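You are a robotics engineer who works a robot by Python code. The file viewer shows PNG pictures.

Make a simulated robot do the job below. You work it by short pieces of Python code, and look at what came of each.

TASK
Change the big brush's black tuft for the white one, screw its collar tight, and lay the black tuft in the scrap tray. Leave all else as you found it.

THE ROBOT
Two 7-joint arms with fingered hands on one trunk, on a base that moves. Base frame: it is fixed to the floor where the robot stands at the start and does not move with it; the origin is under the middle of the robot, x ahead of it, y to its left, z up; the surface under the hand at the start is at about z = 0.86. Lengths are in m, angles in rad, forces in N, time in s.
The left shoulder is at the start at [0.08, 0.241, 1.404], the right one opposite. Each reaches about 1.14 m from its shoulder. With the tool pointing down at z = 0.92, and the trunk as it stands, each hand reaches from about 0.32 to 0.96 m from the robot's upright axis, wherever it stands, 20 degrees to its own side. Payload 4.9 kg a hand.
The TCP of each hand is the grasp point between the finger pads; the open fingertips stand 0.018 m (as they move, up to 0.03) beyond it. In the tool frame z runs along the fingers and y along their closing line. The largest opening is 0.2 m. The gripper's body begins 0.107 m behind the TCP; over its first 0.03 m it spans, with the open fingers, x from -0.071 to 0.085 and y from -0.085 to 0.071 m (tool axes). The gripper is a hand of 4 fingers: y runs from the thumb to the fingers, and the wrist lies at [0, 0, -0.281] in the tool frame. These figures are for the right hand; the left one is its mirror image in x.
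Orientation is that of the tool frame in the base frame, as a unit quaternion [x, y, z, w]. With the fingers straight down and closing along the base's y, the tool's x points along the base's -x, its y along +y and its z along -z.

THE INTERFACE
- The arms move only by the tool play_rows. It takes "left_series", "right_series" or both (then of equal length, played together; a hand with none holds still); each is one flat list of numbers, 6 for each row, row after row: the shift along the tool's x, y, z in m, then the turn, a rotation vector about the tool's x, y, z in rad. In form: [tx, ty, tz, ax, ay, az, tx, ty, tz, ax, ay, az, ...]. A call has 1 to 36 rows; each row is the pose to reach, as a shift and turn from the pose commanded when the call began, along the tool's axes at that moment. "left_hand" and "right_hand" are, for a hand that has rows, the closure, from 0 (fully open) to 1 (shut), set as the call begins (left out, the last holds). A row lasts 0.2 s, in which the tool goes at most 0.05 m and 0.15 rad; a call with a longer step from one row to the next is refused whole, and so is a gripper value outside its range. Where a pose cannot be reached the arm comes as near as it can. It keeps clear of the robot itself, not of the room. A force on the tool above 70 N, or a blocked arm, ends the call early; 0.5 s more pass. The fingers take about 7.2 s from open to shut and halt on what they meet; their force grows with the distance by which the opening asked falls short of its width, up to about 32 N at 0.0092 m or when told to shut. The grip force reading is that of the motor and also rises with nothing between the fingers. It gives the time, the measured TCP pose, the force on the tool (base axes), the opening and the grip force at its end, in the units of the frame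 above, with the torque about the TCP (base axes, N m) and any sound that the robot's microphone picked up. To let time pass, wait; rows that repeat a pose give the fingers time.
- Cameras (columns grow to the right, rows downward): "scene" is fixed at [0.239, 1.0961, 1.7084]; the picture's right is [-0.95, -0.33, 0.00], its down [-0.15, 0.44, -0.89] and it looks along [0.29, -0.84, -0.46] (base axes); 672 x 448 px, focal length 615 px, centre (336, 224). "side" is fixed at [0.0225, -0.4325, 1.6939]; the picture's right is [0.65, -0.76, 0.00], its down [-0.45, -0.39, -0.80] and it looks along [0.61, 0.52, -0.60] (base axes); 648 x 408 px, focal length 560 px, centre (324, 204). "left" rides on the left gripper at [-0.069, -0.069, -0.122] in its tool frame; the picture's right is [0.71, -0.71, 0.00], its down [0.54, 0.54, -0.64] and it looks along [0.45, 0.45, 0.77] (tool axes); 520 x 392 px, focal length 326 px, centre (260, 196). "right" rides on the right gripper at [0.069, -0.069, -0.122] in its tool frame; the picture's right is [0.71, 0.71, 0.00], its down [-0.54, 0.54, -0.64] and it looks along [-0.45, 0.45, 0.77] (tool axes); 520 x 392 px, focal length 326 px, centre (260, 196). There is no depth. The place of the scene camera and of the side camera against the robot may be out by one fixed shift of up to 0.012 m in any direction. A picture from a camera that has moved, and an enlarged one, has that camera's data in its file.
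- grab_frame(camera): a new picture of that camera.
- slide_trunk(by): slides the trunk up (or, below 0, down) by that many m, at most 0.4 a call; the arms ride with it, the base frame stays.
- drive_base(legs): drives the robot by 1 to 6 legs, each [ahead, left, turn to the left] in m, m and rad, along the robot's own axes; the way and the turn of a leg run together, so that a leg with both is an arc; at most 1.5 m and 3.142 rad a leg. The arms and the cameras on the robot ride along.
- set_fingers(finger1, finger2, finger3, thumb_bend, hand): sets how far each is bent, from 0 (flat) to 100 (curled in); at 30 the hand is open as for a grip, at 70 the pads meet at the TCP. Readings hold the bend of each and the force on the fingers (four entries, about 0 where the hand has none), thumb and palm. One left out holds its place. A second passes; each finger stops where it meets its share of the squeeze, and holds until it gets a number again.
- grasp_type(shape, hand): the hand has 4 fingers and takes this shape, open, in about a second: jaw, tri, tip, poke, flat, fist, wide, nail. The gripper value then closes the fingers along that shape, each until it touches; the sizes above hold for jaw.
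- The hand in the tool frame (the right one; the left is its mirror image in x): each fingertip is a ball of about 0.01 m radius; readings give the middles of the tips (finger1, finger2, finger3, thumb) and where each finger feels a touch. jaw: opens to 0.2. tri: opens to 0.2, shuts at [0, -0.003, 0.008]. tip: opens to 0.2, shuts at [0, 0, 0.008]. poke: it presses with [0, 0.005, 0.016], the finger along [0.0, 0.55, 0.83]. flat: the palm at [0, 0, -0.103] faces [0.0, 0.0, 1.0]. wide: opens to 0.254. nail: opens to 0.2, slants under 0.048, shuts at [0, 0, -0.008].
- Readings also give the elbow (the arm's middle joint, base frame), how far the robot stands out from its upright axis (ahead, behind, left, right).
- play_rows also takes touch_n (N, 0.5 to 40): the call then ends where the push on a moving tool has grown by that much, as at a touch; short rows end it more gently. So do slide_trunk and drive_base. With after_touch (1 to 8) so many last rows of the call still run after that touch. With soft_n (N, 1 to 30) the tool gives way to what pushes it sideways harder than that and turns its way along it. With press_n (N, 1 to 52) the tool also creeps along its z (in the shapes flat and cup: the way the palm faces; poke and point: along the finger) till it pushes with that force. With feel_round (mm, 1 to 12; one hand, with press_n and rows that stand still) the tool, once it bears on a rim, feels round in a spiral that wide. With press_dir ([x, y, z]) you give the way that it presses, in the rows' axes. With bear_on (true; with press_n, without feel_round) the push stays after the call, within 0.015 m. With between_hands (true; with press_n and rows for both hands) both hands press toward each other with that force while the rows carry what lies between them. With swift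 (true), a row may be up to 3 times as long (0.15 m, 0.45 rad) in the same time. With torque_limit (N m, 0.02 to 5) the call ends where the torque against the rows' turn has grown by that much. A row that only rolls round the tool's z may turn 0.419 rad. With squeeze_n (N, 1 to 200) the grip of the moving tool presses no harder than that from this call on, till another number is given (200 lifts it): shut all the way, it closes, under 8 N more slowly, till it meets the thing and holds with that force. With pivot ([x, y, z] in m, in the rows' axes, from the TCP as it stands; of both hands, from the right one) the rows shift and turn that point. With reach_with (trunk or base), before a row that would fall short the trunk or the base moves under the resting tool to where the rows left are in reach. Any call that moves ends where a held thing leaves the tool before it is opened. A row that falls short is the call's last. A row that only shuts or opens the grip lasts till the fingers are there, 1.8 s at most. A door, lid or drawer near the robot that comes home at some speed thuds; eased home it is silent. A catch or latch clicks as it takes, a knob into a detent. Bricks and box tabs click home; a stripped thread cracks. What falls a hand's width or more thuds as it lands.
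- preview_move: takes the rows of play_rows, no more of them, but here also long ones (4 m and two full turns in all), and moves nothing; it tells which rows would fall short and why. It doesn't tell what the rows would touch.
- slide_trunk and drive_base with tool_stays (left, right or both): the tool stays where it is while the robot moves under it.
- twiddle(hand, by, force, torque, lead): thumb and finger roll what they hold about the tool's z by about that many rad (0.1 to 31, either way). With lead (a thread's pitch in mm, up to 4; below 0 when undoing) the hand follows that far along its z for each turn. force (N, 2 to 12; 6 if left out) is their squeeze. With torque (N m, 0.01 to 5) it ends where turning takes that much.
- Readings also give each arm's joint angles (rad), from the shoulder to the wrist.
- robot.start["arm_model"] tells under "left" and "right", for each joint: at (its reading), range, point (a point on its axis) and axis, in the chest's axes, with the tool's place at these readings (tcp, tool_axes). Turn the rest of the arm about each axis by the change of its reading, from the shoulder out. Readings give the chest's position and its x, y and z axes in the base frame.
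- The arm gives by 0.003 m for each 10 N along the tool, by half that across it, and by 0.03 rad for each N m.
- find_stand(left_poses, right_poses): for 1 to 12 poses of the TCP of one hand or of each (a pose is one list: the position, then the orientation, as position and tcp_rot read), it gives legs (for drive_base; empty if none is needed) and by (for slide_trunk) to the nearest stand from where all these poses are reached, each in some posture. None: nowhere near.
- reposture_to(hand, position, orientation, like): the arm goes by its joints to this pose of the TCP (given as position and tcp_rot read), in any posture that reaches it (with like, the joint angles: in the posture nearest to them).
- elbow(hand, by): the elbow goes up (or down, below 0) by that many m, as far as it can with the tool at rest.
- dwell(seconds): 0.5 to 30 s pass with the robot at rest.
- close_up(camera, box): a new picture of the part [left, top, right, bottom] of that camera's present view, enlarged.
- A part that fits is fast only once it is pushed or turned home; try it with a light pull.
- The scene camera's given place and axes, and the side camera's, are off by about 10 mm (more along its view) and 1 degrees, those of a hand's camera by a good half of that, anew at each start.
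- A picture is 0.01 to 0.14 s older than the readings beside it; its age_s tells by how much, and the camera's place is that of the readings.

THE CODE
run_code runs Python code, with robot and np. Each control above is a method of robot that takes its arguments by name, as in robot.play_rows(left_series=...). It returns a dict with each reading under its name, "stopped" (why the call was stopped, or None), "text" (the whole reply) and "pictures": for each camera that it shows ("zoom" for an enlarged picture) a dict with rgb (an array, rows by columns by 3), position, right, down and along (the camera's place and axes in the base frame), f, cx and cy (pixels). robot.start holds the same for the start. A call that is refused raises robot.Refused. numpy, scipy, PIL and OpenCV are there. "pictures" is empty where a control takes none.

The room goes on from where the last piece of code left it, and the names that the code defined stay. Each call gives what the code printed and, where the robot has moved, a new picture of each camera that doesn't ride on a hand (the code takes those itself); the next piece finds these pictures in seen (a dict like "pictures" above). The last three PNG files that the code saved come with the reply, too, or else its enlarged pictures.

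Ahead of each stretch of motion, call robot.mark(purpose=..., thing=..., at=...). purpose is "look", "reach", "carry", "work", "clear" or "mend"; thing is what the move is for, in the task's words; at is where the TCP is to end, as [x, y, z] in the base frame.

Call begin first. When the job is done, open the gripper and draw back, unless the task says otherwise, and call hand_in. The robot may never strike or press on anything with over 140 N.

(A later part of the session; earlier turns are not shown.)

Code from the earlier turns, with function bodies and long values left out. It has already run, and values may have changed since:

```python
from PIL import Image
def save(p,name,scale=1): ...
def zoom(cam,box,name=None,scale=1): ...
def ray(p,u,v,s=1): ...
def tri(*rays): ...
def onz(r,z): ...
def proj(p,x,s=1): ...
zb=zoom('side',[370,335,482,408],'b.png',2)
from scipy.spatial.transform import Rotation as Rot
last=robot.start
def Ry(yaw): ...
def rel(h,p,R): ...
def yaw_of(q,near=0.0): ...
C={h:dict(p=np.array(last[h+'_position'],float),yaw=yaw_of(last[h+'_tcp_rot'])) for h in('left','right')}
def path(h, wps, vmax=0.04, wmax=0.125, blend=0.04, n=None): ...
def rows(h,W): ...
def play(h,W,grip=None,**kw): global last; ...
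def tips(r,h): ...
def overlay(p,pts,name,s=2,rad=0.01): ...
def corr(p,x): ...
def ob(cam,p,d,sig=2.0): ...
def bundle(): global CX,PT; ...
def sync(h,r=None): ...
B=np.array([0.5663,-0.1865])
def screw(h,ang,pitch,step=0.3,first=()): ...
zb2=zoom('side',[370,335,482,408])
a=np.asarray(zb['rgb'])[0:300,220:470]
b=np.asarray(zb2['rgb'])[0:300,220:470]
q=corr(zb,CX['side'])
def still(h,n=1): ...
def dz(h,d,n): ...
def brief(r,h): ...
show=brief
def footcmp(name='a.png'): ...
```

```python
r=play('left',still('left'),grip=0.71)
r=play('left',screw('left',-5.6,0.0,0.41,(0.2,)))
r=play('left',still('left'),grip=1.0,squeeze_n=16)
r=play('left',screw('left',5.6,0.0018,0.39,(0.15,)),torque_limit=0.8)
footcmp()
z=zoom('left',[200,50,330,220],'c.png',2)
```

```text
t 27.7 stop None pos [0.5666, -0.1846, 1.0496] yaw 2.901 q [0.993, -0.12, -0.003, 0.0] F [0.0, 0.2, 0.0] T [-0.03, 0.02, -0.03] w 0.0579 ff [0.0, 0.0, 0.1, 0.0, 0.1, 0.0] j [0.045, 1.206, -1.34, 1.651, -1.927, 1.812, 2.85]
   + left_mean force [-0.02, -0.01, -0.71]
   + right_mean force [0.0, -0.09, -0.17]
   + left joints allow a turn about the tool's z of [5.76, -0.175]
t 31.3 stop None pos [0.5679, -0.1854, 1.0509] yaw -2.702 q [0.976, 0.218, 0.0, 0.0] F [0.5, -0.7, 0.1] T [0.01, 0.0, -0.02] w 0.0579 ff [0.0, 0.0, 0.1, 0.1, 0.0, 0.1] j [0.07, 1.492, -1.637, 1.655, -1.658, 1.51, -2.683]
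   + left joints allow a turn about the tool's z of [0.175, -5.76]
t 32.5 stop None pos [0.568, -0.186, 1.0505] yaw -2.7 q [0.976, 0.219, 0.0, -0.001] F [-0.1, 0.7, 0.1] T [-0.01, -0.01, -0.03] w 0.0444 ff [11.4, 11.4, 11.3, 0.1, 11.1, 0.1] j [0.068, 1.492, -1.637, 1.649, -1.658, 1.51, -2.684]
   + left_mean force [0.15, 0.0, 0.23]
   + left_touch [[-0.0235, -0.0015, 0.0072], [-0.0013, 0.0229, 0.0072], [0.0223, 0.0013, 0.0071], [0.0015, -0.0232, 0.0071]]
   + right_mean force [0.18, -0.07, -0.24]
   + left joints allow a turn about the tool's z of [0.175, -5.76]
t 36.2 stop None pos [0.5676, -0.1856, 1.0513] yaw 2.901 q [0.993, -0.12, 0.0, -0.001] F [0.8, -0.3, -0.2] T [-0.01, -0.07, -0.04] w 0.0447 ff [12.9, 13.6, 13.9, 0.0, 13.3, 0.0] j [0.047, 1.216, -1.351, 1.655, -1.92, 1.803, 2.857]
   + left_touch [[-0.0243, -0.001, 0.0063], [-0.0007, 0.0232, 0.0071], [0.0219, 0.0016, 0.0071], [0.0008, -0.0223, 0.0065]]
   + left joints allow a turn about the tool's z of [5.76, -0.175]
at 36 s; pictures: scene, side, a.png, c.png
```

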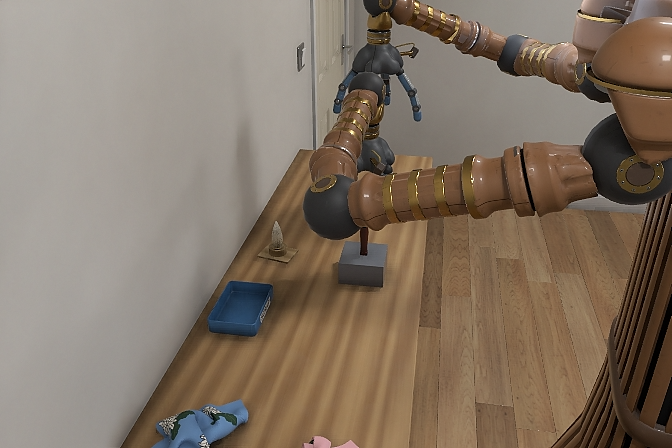

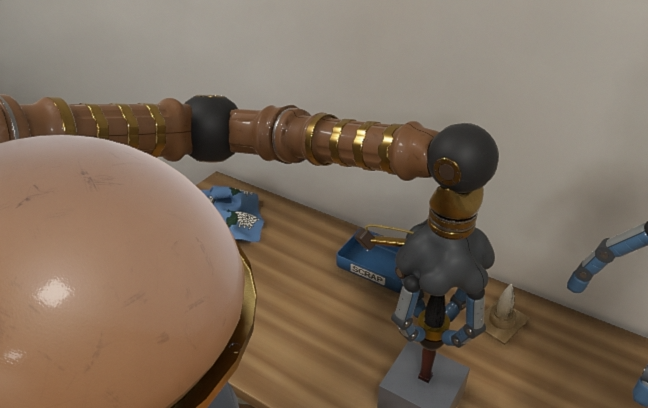

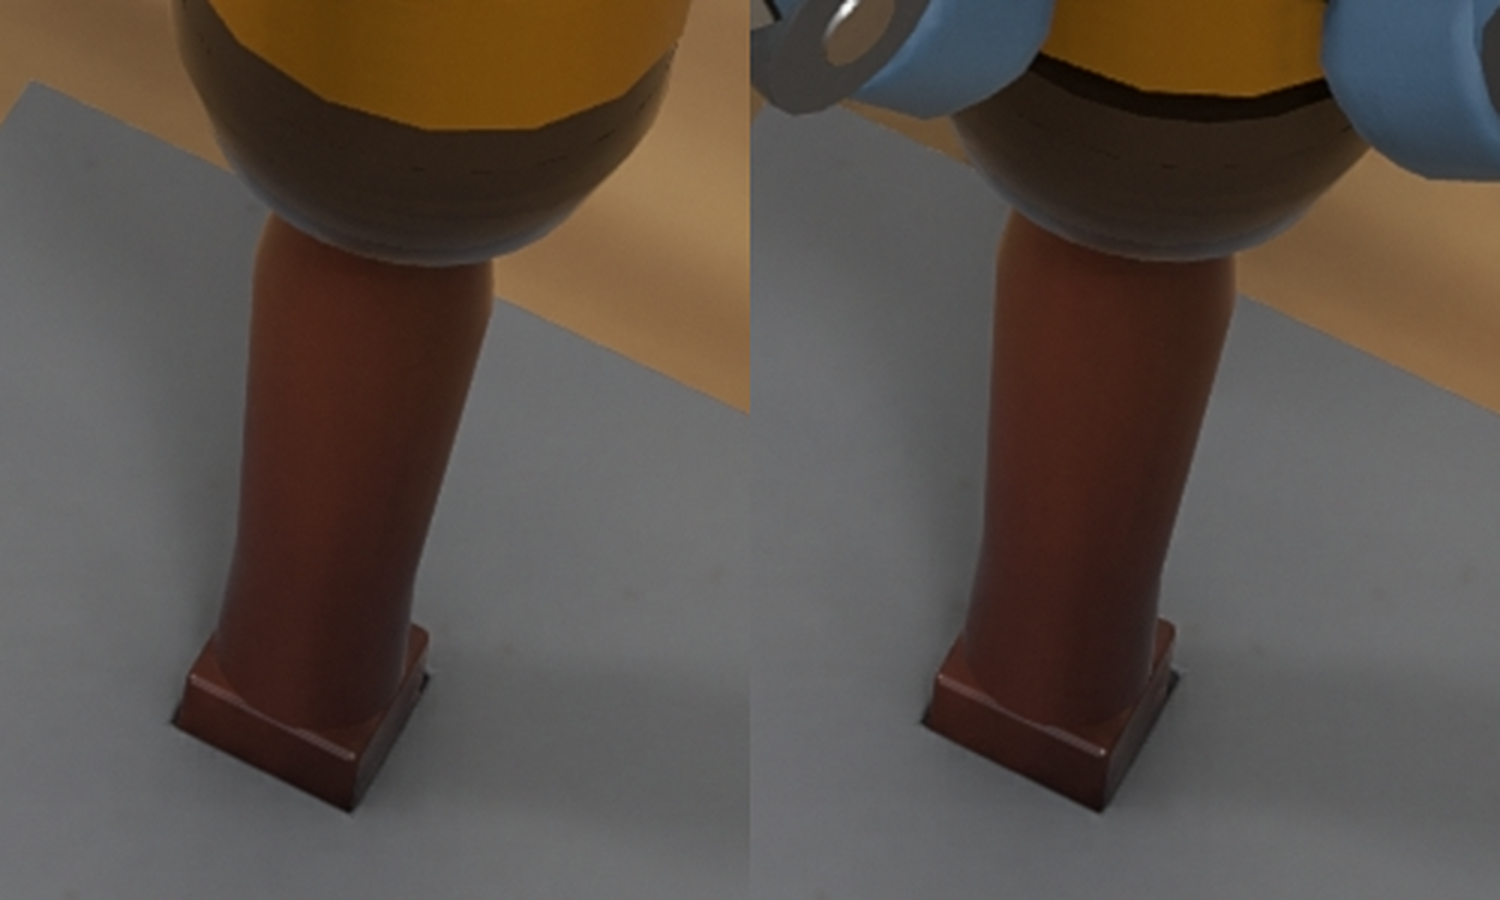

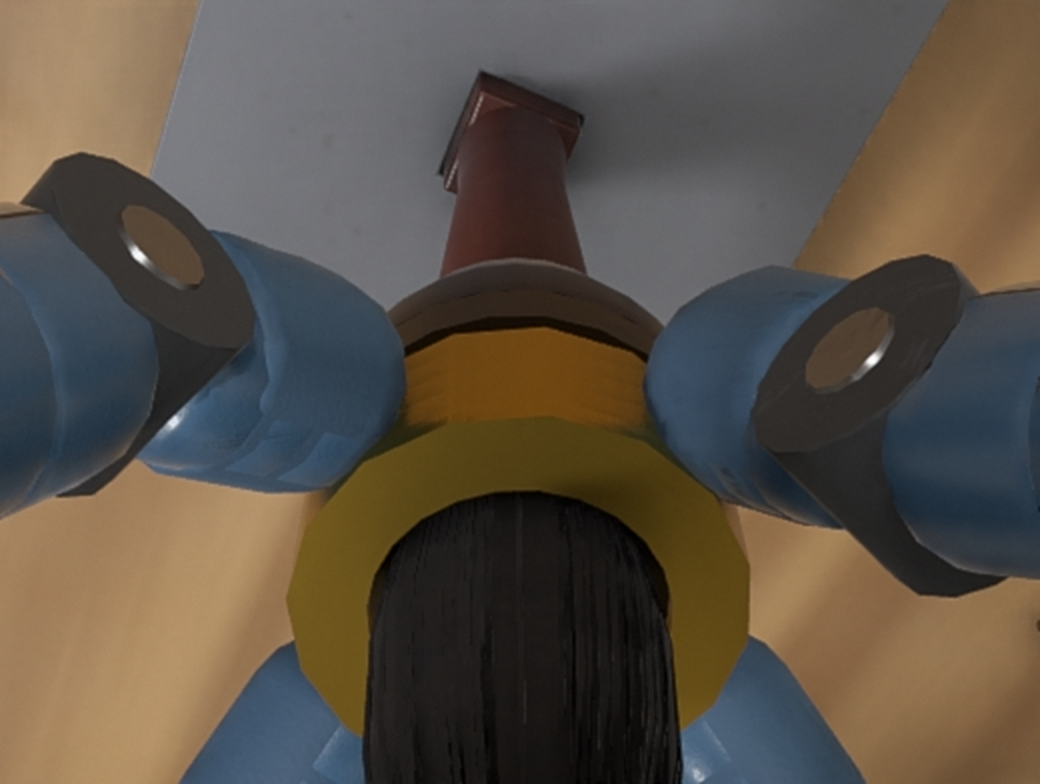

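```python
offpose=dict(p=C['left']['p'].copy(),yaw=C['left']['yaw'],r=last)
robot.mark(purpose='work',thing="the brush's collar",at=[B[0],B[1],1.056])
r=play('left',dz('left',0.004,2))
footcmp()
z=zoom('left',[200,50,330,220],'c.png',2)
```

```text
t 36.7 stop None pos [0.5668, -0.1856, 1.0558] yaw 2.897 q [0.993, -0.122, -0.001, -0.001] F [-0.2, -0.9, -2.9] T [-0.05, -0.03, -0.03] w 0.0447 ff [12.6, 13.4, 14.1, 0.0, 13.2, 0.1] j [0.047, 1.222, -1.349, 1.656, -1.915, 1.806, 2.855]
   + left_touch [[-0.0244, -0.0009, 0.0068], [-0.0013, 0.0227, 0.0069], [0.0217, 0.0013, 0.0067], [0.0005, -0.0231, 0.0067]]
   + left joints allow a turn about the tool's z of [5.76, -0.175]
at 37 s; pictures: scene, side, a.png, c.png
```

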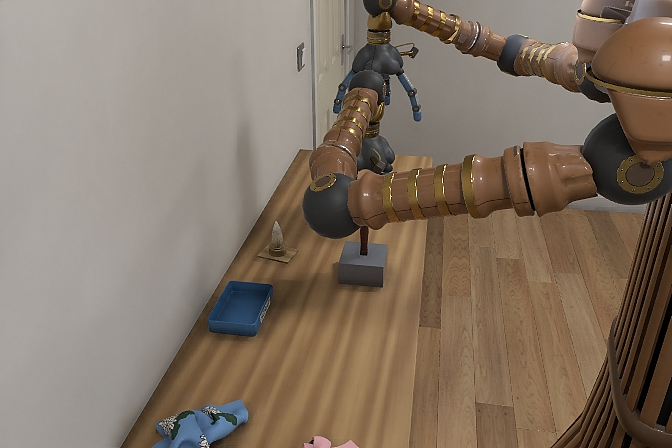

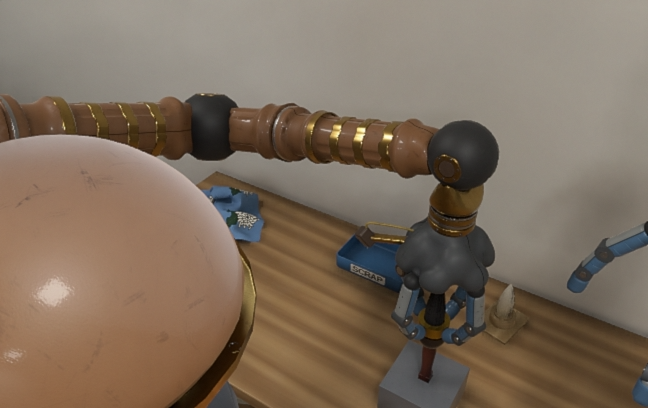

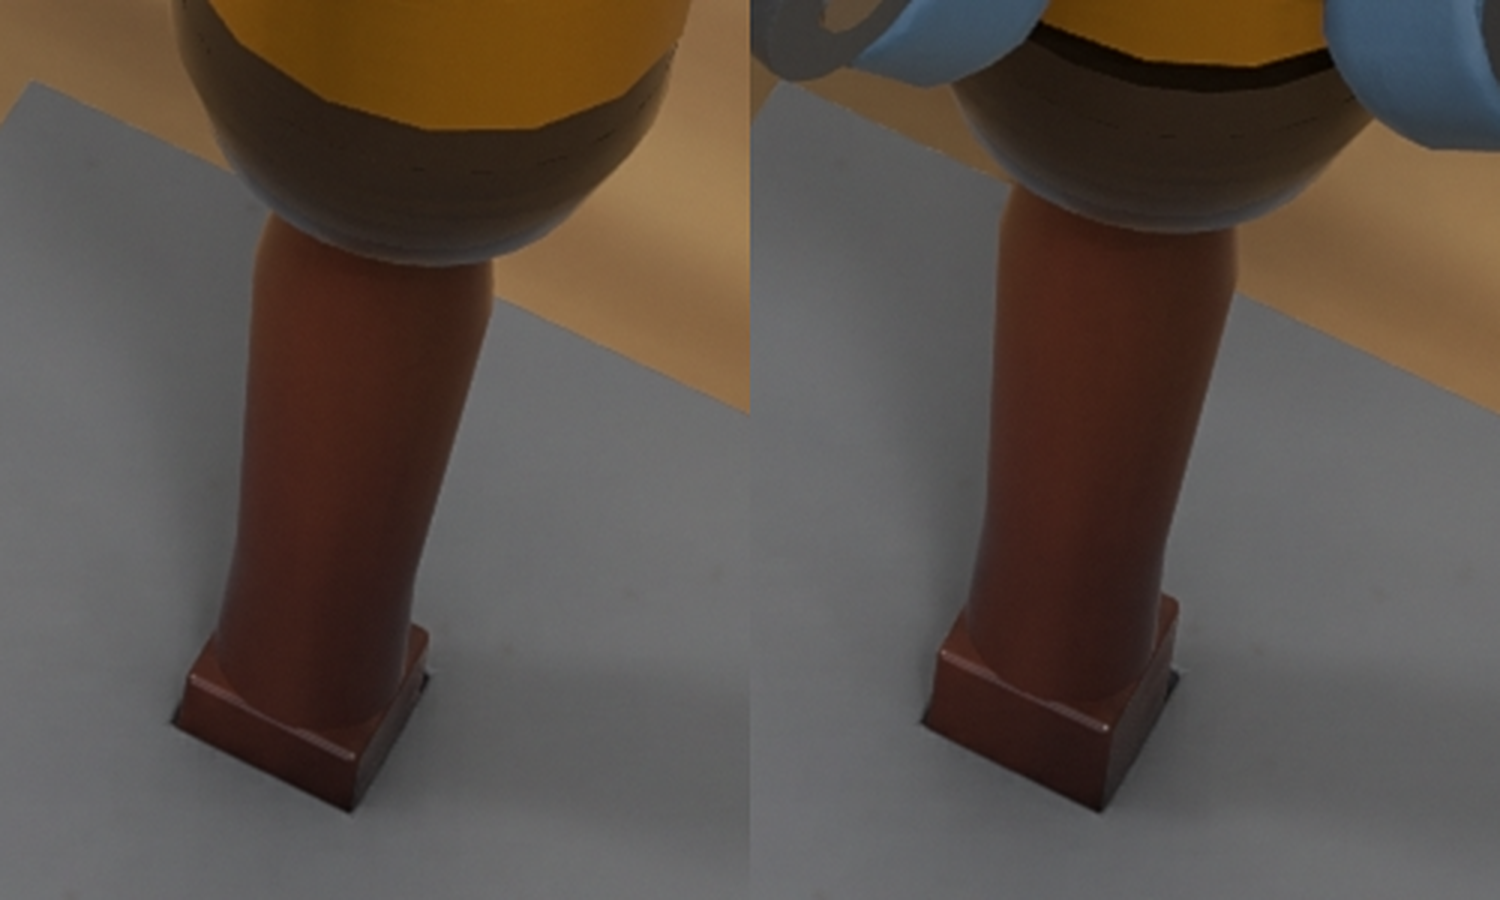

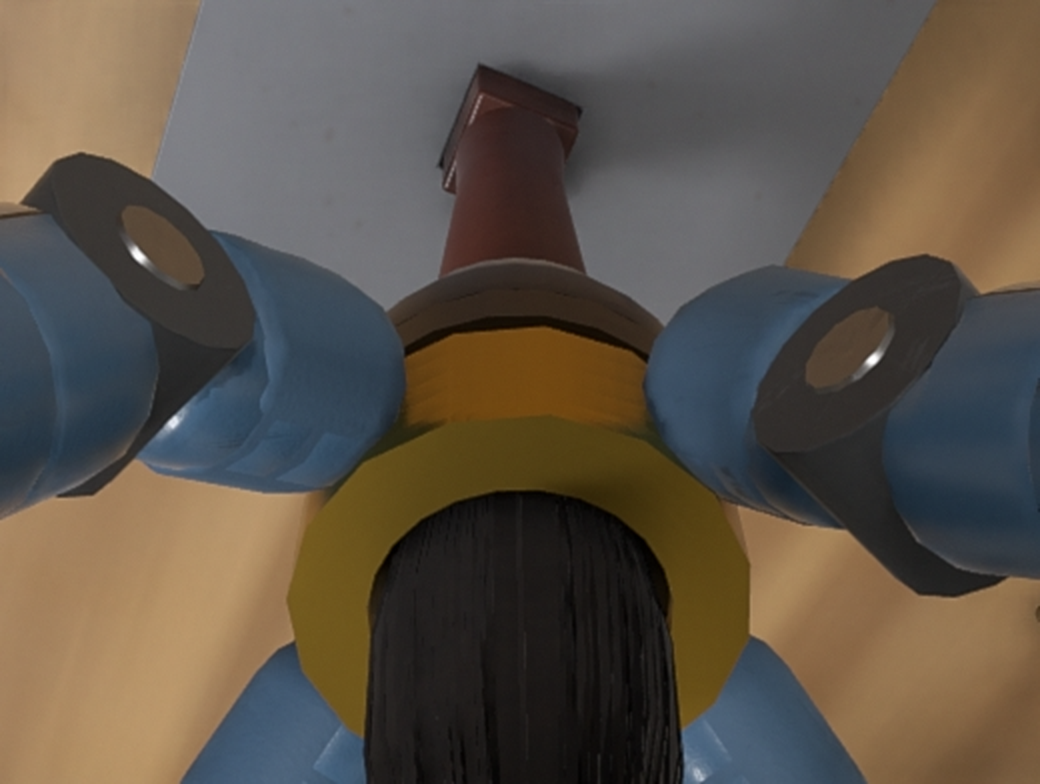

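```python
robot.mark(purpose='work',thing="the brush's collar",at=[B[0],B[1],1.056])
r=play('left',dz('left',-0.0035,1))
r=play('left',still('left'),grip=0.71)
W=screw('left',-5.6,0.0,0.41,(0.2,)); k=np.linspace(0,1,len(W)+1)[1:]
W[:,0]+=-0.0008*k; W[:,1]+=-0.0008*k
try:
    r=play('left',W)
except robot.Refused as e:
    print(e); r=play('left',screw('left',-5.6,0.0,0.41,(0.2,)))
r=play('left',still('left'),grip=1.0,squeeze_n=16); g4=r
r=play('left',screw('left',5.6,0.004,0.39,(0.15,)),torque_limit=0.8)
footcmp()
zl_off=zoom('left',[200,50,330,220],'c.png',2)
```

```text
t 37.3 stop None pos [0.5673, -0.1858, 1.0518] yaw 2.897 q [0.993, -0.122, -0.001, -0.001] F [0.9, 0.4, -2.1] T [0.02, -0.05, 0.0] w 0.0447 ff [12.7, 13.3, 14.2, 0.1, 13.5, 0.0] j [0.045, 1.22, -1.353, 1.651, -1.918, 1.803, 2.852]
   + left_touch [[-0.0244, -0.0005, 0.0075], [-0.0007, 0.0232, 0.0066], [0.0218, 0.0018, 0.0069], [0.0008, -0.0237, 0.007]]
   + left joints allow a turn about the tool's z of [5.934, -0.175]
t 38.6 stop None pos [0.5674, -0.1852, 1.0523] yaw 2.897 q [0.993, -0.122, -0.001, -0.001] F [0.4, 0.2, 0.3] T [0.02, 0.0, -0.05] w 0.0584 ff [0.0, 0.0, 0.0, 0.1, 0.0, 0.0] j [0.045, 1.22, -1.351, 1.651, -1.916, 1.803, 2.852]
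   + left_mean force [0.17, -0.06, -1.06]
   + right_mean force [-0.03, -0.06, 0.0]
   + left joints allow a turn about the tool's z of [5.934, -0.175]
t 42.2 stop None pos [0.5656, -0.1858, 1.0516] yaw -2.708 q [0.977, 0.215, 0.0, 0.0] F [0.5, -0.1, 0.2] T [0.02, -0.01, 0.02] w 0.0592 ff [0.0, 0.0, 0.0, 0.0, 0.0, 0.0] j [0.068, 1.494, -1.635, 1.655, -1.656, 1.511, -2.686]
   + left joints allow a turn about the tool's z of [0.175, -5.76]
t 43.8 stop None pos [0.5658, -0.1856, 1.0511] yaw -2.702 q [0.976, 0.218, -0.001, -0.001] F [0.9, -0.4, -0.6] T [-0.02, -0.07, -0.02] w 0.0429 ff [13.6, 13.8, 14.3, 0.0, 12.7, 0.1] j [0.068, 1.494, -1.635, 1.655, -1.658, 1.511, -2.681]
   + left_mean force [0.0, 0.09, 0.19]
   + left_touch [[-0.023, -0.0007, 0.0072], [-0.0006, 0.0232, 0.0065], [0.0224, 0.0005, 0.0074], [-0.0002, -0.022, 0.007]]
   + right_mean force [-0.11, 0.03, 0.12]
   + left joints allow a turn about the tool's z of [0.175, -5.76]
t 47.4 stop None pos [0.5662, -0.1875, 1.0571] yaw 2.905 q [0.993, -0.118, -0.001, 0.001] F [-0.2, 0.2, -0.8] T [0.03, 0.0, -0.01] w 0.0429 ff [13.4, 14.0, 14.9, 0.0, 13.0, 0.0] j [0.045, 1.23, -1.354, 1.653, -1.904, 1.799, 2.864]
   + left_touch [[-0.0235, -0.0003, 0.0076], [-0.0007, 0.0239, 0.0069], [0.0221, -0.0014, 0.0079], [-0.0006, -0.0226, 0.0068]]
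   + left joints allow a turn about the tool's z of [5.76, -0.175]
at 47 s; pictures: scene, side, a.png, c.png
```

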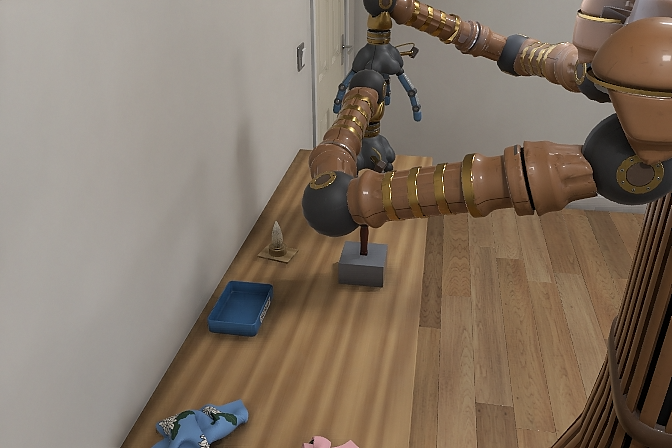

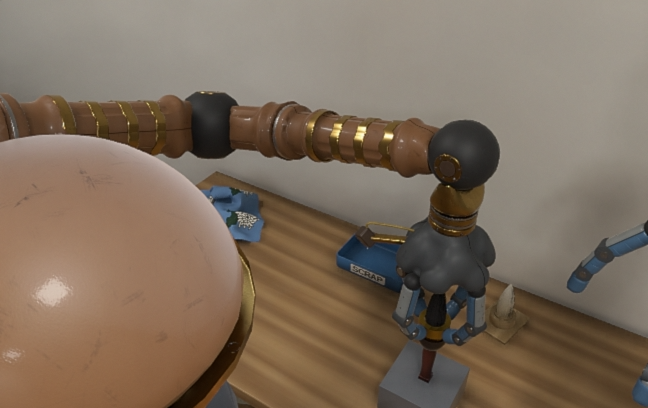

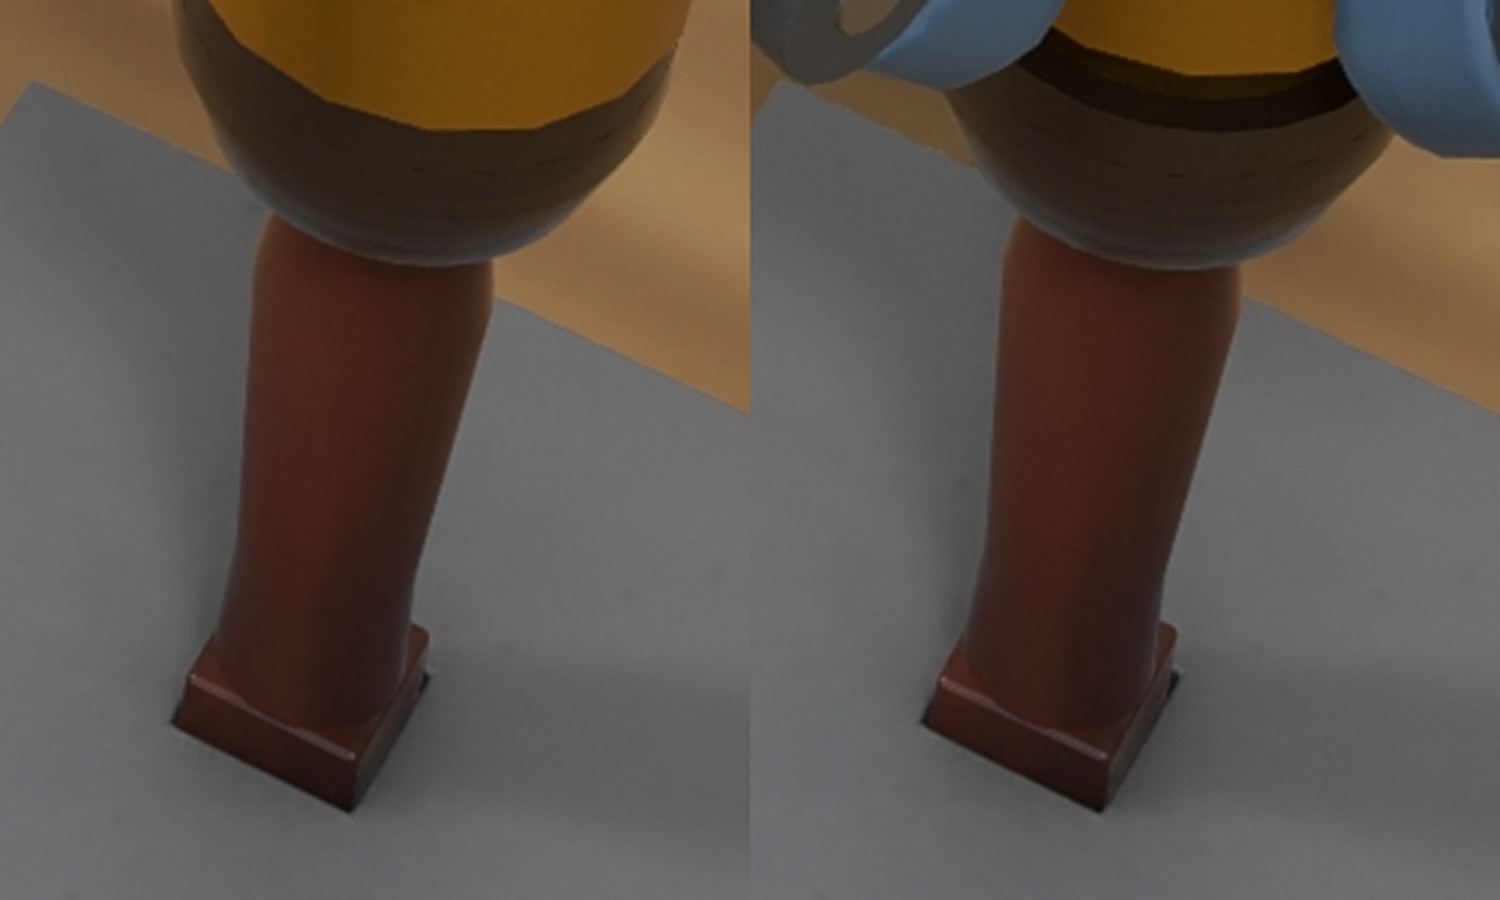

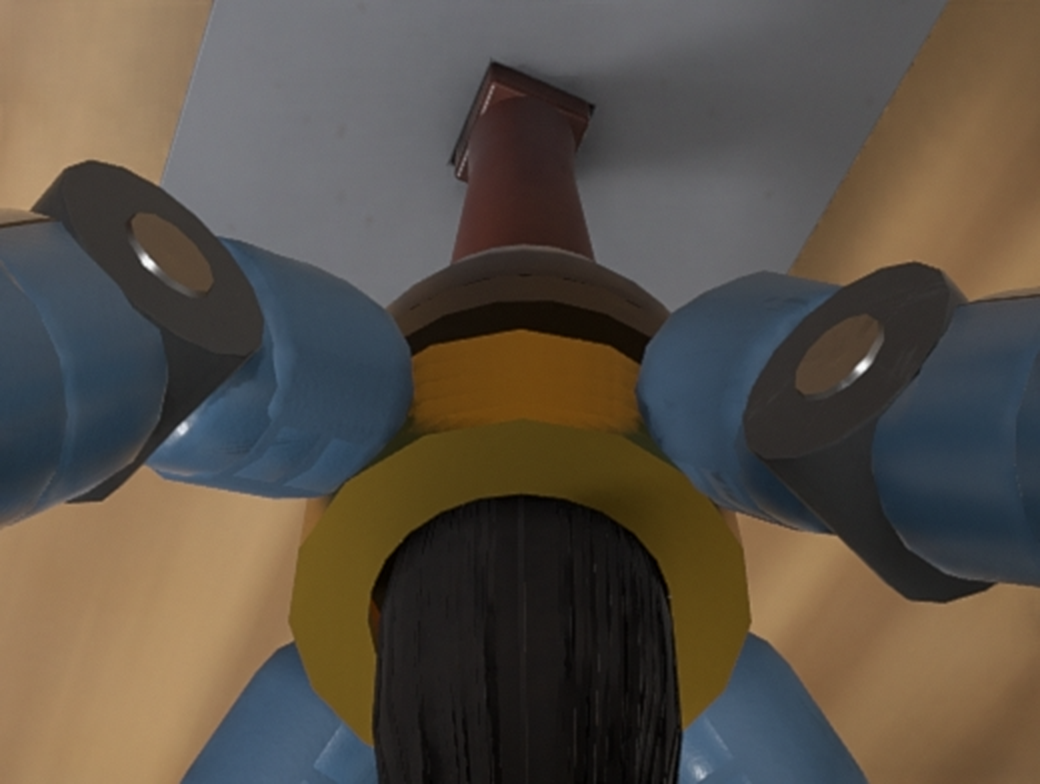

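```python
offpose=dict(p=C['left']['p'].copy(),yaw=C['left']['yaw'],r=last); print(offpose['p'],offpose['yaw'])
robot.mark(purpose='carry',thing="the brush's collar",at=[B[0],B[1],1.157])
p=C['left']['p']
r=play('left',path('left',[(p[0],p[1],p[2]+0.10,C['left']['yaw'])],vmax=0.012)); up_r=r
zl_up=robot.grab_frame(camera='left')['pictures']['left']; save(zl_up,'a.png',2)
zl_upz=zoom('left',[200,50,330,220])
zs4=zoom('side',[380,280,492,352],'b.png',2)
zr4=zoom('right',[380,135,500,245],'c.png',2)
```

```text
[ 0.5656     -0.1874      1.05755189] 2.9010673807244856
t 49.9 stop None pos [0.5669, -0.1867, 1.1567] yaw 2.897 q [0.993, -0.122, -0.001, 0.0] F [-1.0, 0.7, -0.7] T [-0.02, -0.01, 0.01] w 0.0429 ff [13.8, 14.5, 14.6, 0.0, 12.6, 0.0] j [0.054, 1.485, -1.396, 1.66, -1.644, 1.749, 2.916]
   + left_touch [[-0.0226, -0.0006, 0.0067], [-0.0002, 0.0242, 0.0071], [0.0214, 0.0, 0.0079], [-0.0002, -0.0217, 0.0064]]
   + left joints allow a turn about the tool's z of [5.76, 0.0]
at 50 s; pictures: scene, side, a.png, b.png, c.png
```

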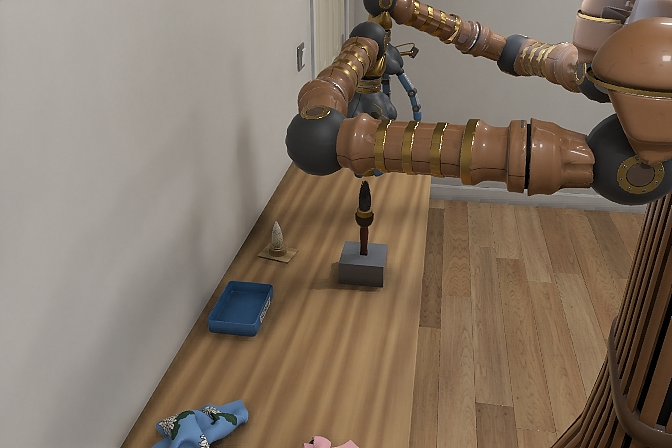

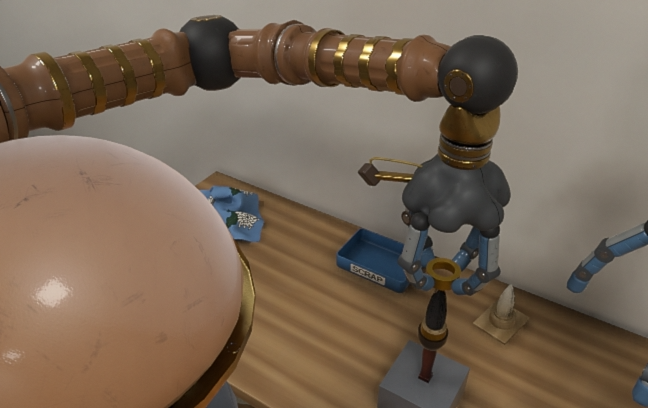

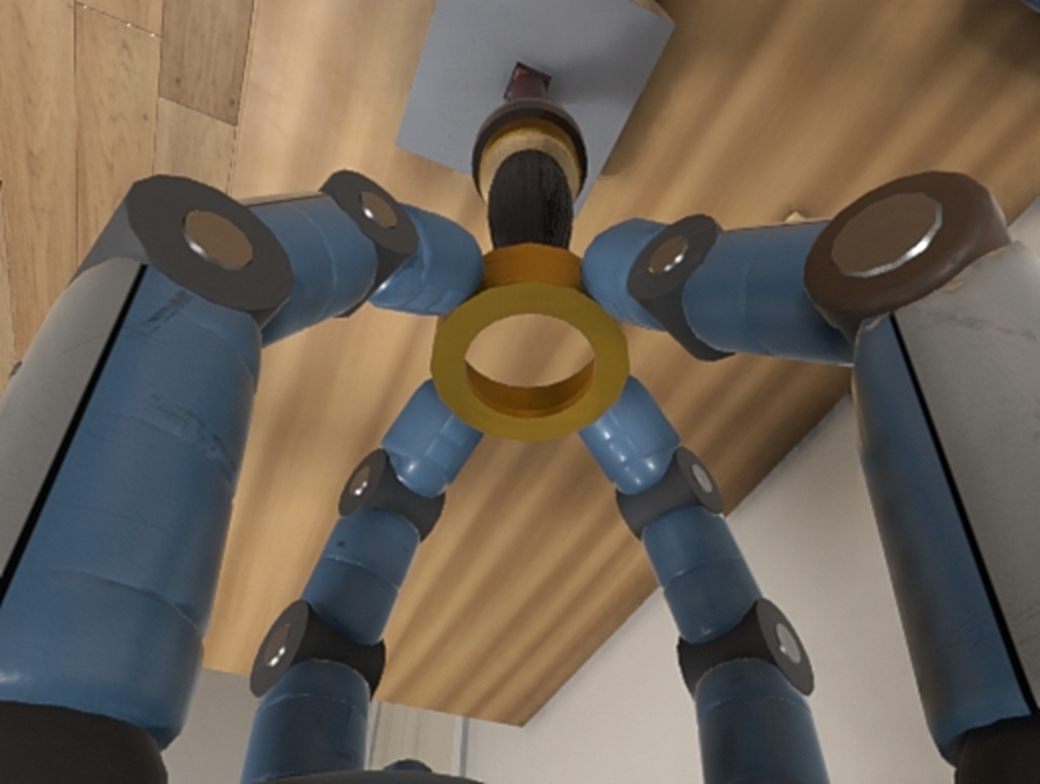

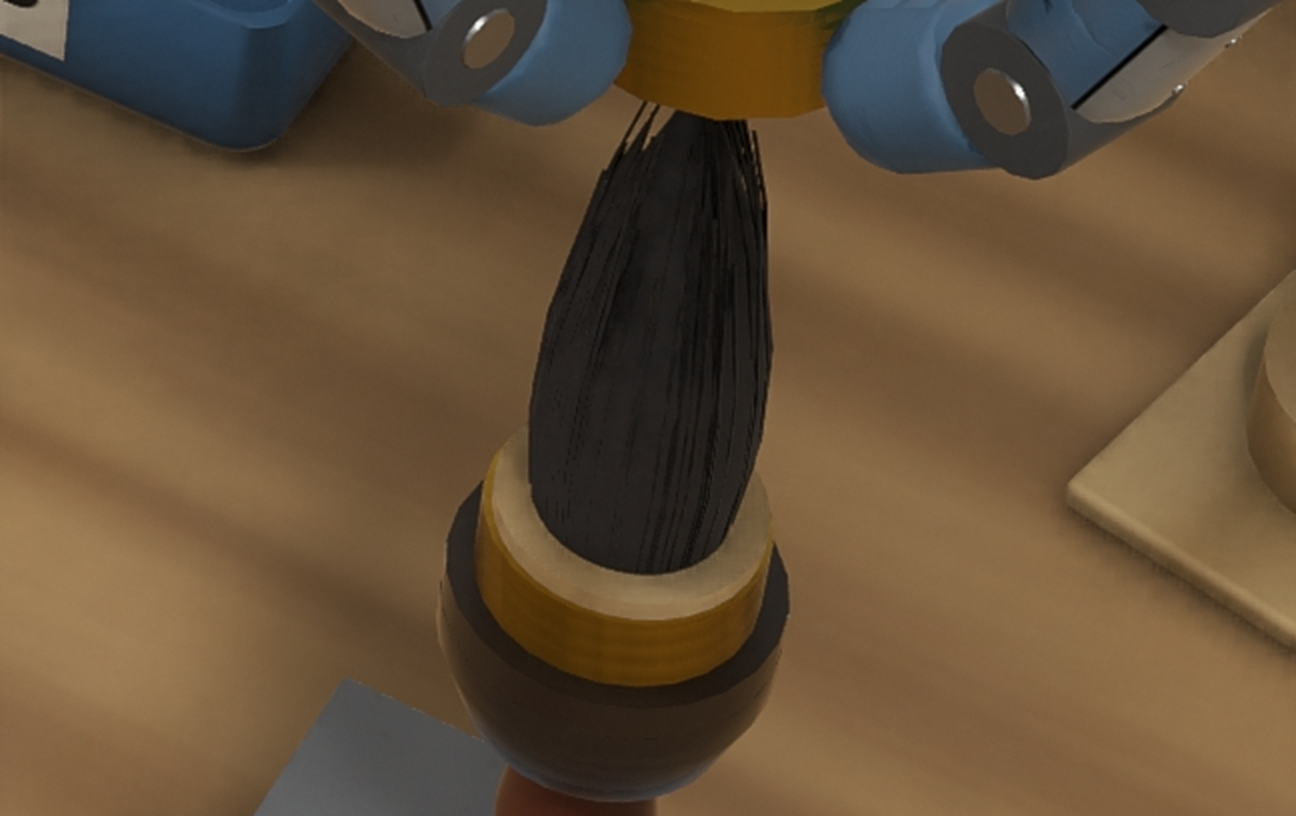

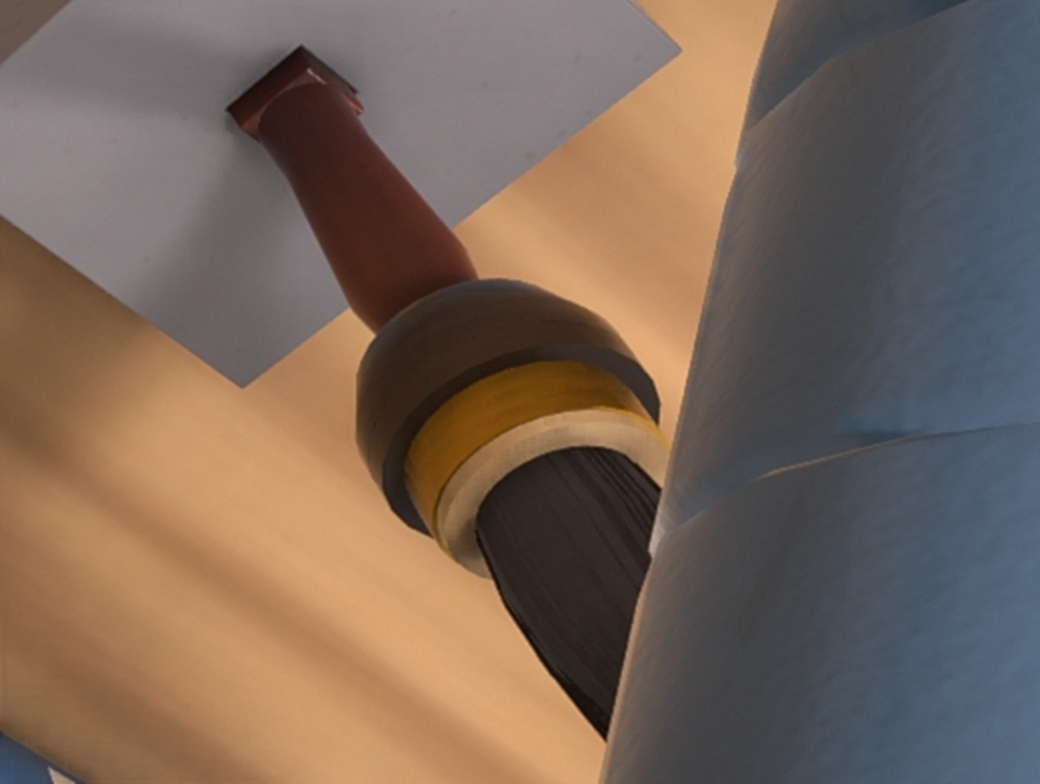

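```python
def play2(WL,WR,gl=None,gr=None,check=True,**kw):
    global last
    n=max(len(WL),len(WR))
    pad=lambda W: np.vstack([W]+[W[-1:]]*(n-len(W)))
    WL,WR=pad(WL),pad(WR)
    a=dict(left_series=rows('left',WL),right_series=rows('right',WR))
    if check:
        pv=robot.preview_move(**a); print(pv['text'])
        if 'every row is in reach' not in pv['text']: return None
    if gl is not None: a['left_hand']=gl
    if gr is not None: a['right_hand']=gr
    r=robot.play_rows(**a,**kw); last=r
    for h,W in(('left',WL),('right',WR)):
        C[h]['p']=W[-1][:3].copy();C[h]['yaw']=float(W[-1][3])
        if r['stopped']: sync(h)
        show(r,h)
    return r
C['right']=dict(p=np.array([0.6111,-0.4510,1.2015]),yaw=0.0)
YR=0.93
WL=path('left',[(0.55,0.30,1.16,C['left']['yaw'])],vmax=0.035)
WR=path('right',[(B[0],B[1],1.175,YR),(B[0],B[1],1.072,YR)],vmax=0.018,blend=0.035)
print(len(WL),len(WR))
robot.mark(purpose='reach',thing="the black tuft",at=[B[0],B[1],1.072])
r=play2(WL,WR,gr=0.74)
if r:
    r2=robot.grab_frame(camera='right')['pictures']['right']; 
    rad=r['right_grip_width']/2+0.01
    TR=np.array(r['right_position'])+Rot.from_quat(r['right_tcp_rot']).apply([[rad,0,0.008],[0,rad,0.008],[-rad,0,0.008],[0,-rad,0.008]])
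    overlay(corr(r2,CX['right']),list(TR)+[PT['btip']],'a.png')
    zs5=zoom('side',[360,250,530,385]); overlay(corr(zs5,CX['side']),TR,'b.png')
```

```text
16 23
every row is in reach
left fingertips at the last pose, as now bent (base frame): [[0.522, 0.308, 1.152], [0.544, 0.272, 1.152], [0.58, 0.294, 1.151], [0.558, 0.329, 1.152]]
right fingertips at the last pose, as now bent (base frame): [[0.5, -0.274, 1.065], [0.477, -0.122, 1.065], [0.63, -0.1, 1.065], [0.653, -0.253, 1.065]]
t 55.6 stop None pos [0.5509, 0.3005, 1.1568] yaw 2.897 q [0.993, -0.122, -0.001, 0.001] F [0.3, 0.2, 0.1] T [0.01, -0.02, 0.02] w 0.0429 ff [13.8, 14.3, 14.1, 0.1, 12.5, 0.0] j [1.147, 1.529, -1.445, 2.183, -1.536, 1.696, 2.363]
   + left_touch [[-0.0228, -0.0003, 0.008], [0.001, 0.0235, 0.0076], [0.0216, -0.0005, 0.0082], [-0.0003, -0.0223, 0.0068]]
   + left joints allow a turn about the tool's z of [5.236, -0.698]
   + right joints allow a turn about the tool's z of [4.363, -1.745]
t 55.6 stop None pos [0.5633, -0.1873, 1.0744] yaw 0.931 q [-0.449, 0.894, -0.003, 0.0] F [0.3, 1.0, -0.1] T [-0.02, 0.01, -0.01] w 0.0508 ff [0.1, 0.0, 0.0, 0.0, 0.0, 0.0] j [0.906, 1.452, -1.604, 2.152, 1.447, -1.609, -1.257]
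   + left_touch [[-0.0228, -0.0003, 0.008], [0.001, 0.0235, 0.0076], [0.0216, -0.0005, 0.0082], [-0.0003, -0.0223, 0.0068]]
   + left joints allow a turn about the tool's z of [5.236, -0.698]
   + right joints allow a turn about the tool's z of [4.363, -1.745]
a.png [ 0.5422 -0.2157  1.0665] [618.6 266.8]
a.png [ 0.5349 -0.1662  1.0662] [601.8 423.6]
a.png [ 0.5845 -0.1589  1.0663] [424.8 424.7]
a.png [ 0.5917 -0.2085  1.0666] [403.7 268.1]
a.png [ 0.5665 -0.1864  1.1185] [494.5 513.5]
b.png [ 0.5422 -0.2157  1.0665] [647.3 508.7]
b.png [ 0.5349 -0.1662  1.0662] [451.5 422.3]
b.png [ 0.5845 -0.1589  1.0663] [537.8 293.6]
b.png [ 0.5917 -0.2085  1.0666] [727.8 373. ]
at 56 s; pictures: scene, side, a.png, b.png
```

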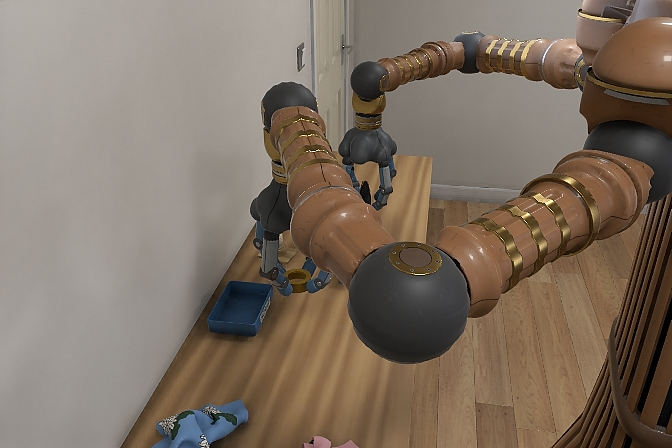

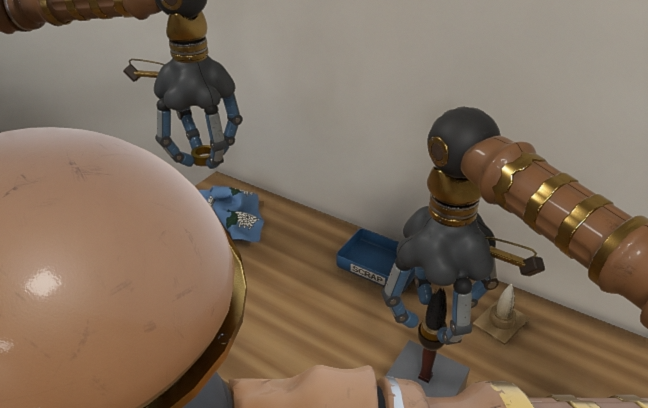

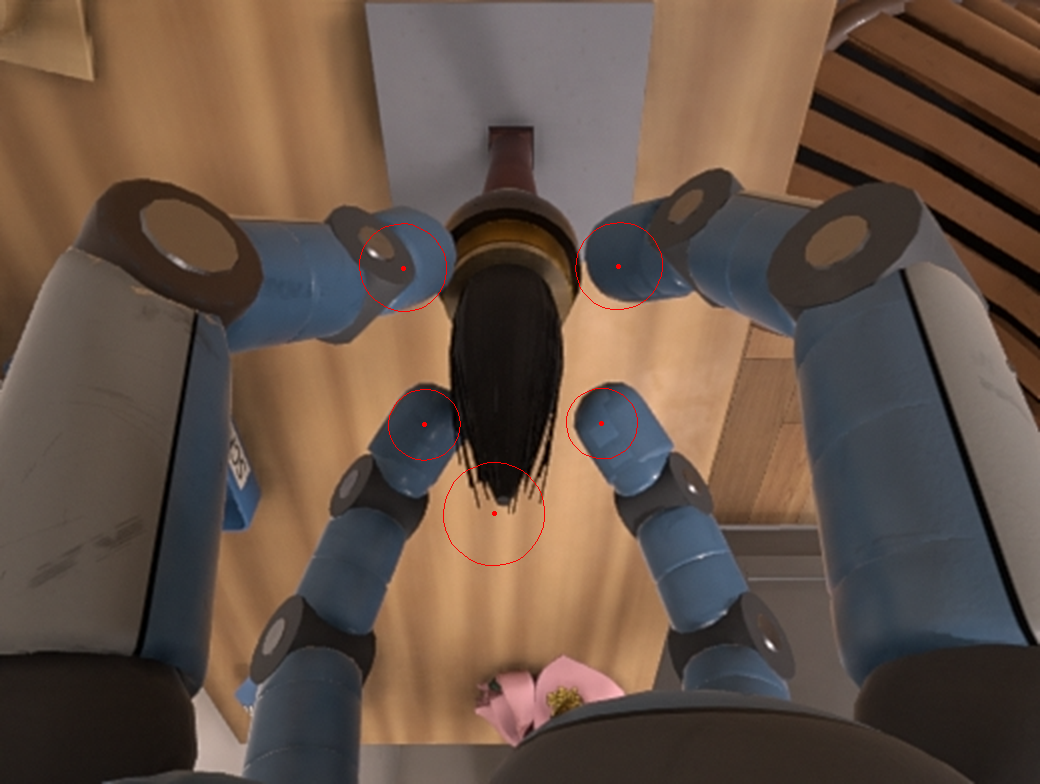

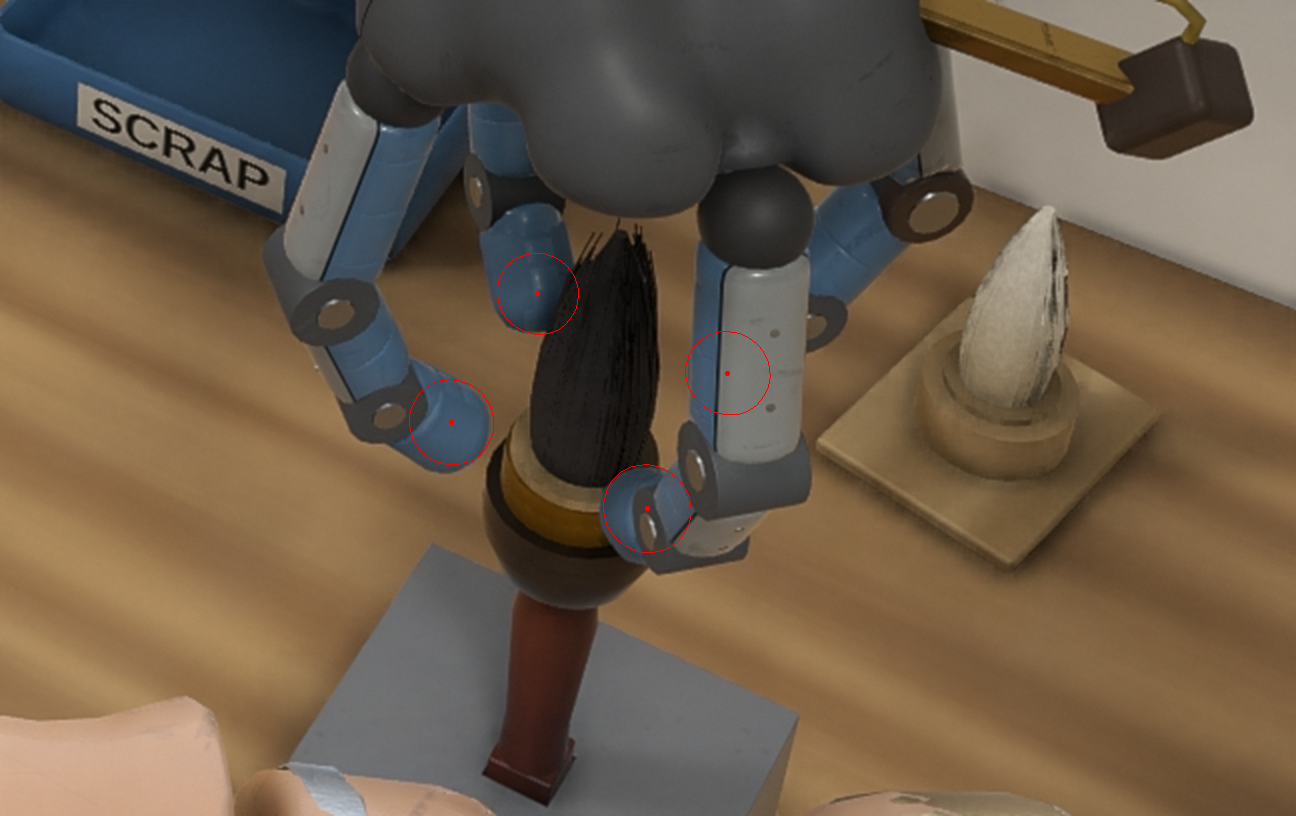

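```python
sync('right')
robot.mark(purpose='reach',thing="the black tuft",at=[B[0],B[1],1.072])
W=np.array([[0.5661,-0.1866,1.0725,C['right']['yaw']]]*8)
r=play('right',W,grip=1.0,squeeze_n=10); gb=r
print(r['right_fingertips'])
r3=robot.grab_frame(camera='right')['pictures']['right']
zr_b=zoom('right',[180,50,340,270],'a.png',2)
z=zoom('side',[360,250,530,385],'b.png',2)
```

```text
t 57.3 stop None pos [0.5677, -0.1857, 1.0723] yaw 0.931 q [-0.449, 0.894, -0.002, -0.001] F [0.6, 0.2, -0.7] T [-0.01, -0.03, 0.0] w 0.0213 ff [8.6, 10.2, 8.2, 0.1, 10.9, 0.1] j [0.901, 1.45, -1.606, 2.142, 1.443, -1.609, -1.262]
   + left_mean force [0.12, -0.11, -0.81]
   + left_touch [[-0.023, 0.0006, 0.0074], [-0.0001, 0.024, 0.0075], [0.0223, 0.0007, 0.0073], [0.0011, -0.0211, 0.0063]]
   + right_mean force [0.03, -0.17, 0.37]
   + right_touch [[0.0137, 0.0004, 0.008], [0.0006, 0.0162, 0.0088], [-0.014, -0.0002, 0.0079], [0.0011, -0.0124, 0.0089]]
   + right joints allow a turn about the tool's z of [4.363, -1.745]
[[0.0218, 0.0002, 0.0084], [-0.0001, 0.023, 0.0086], [-0.0215, 0.0, 0.0075], [0.0003, -0.0196, 0.0078]]
at 57 s; pictures: scene, side, a.png, b.png
```

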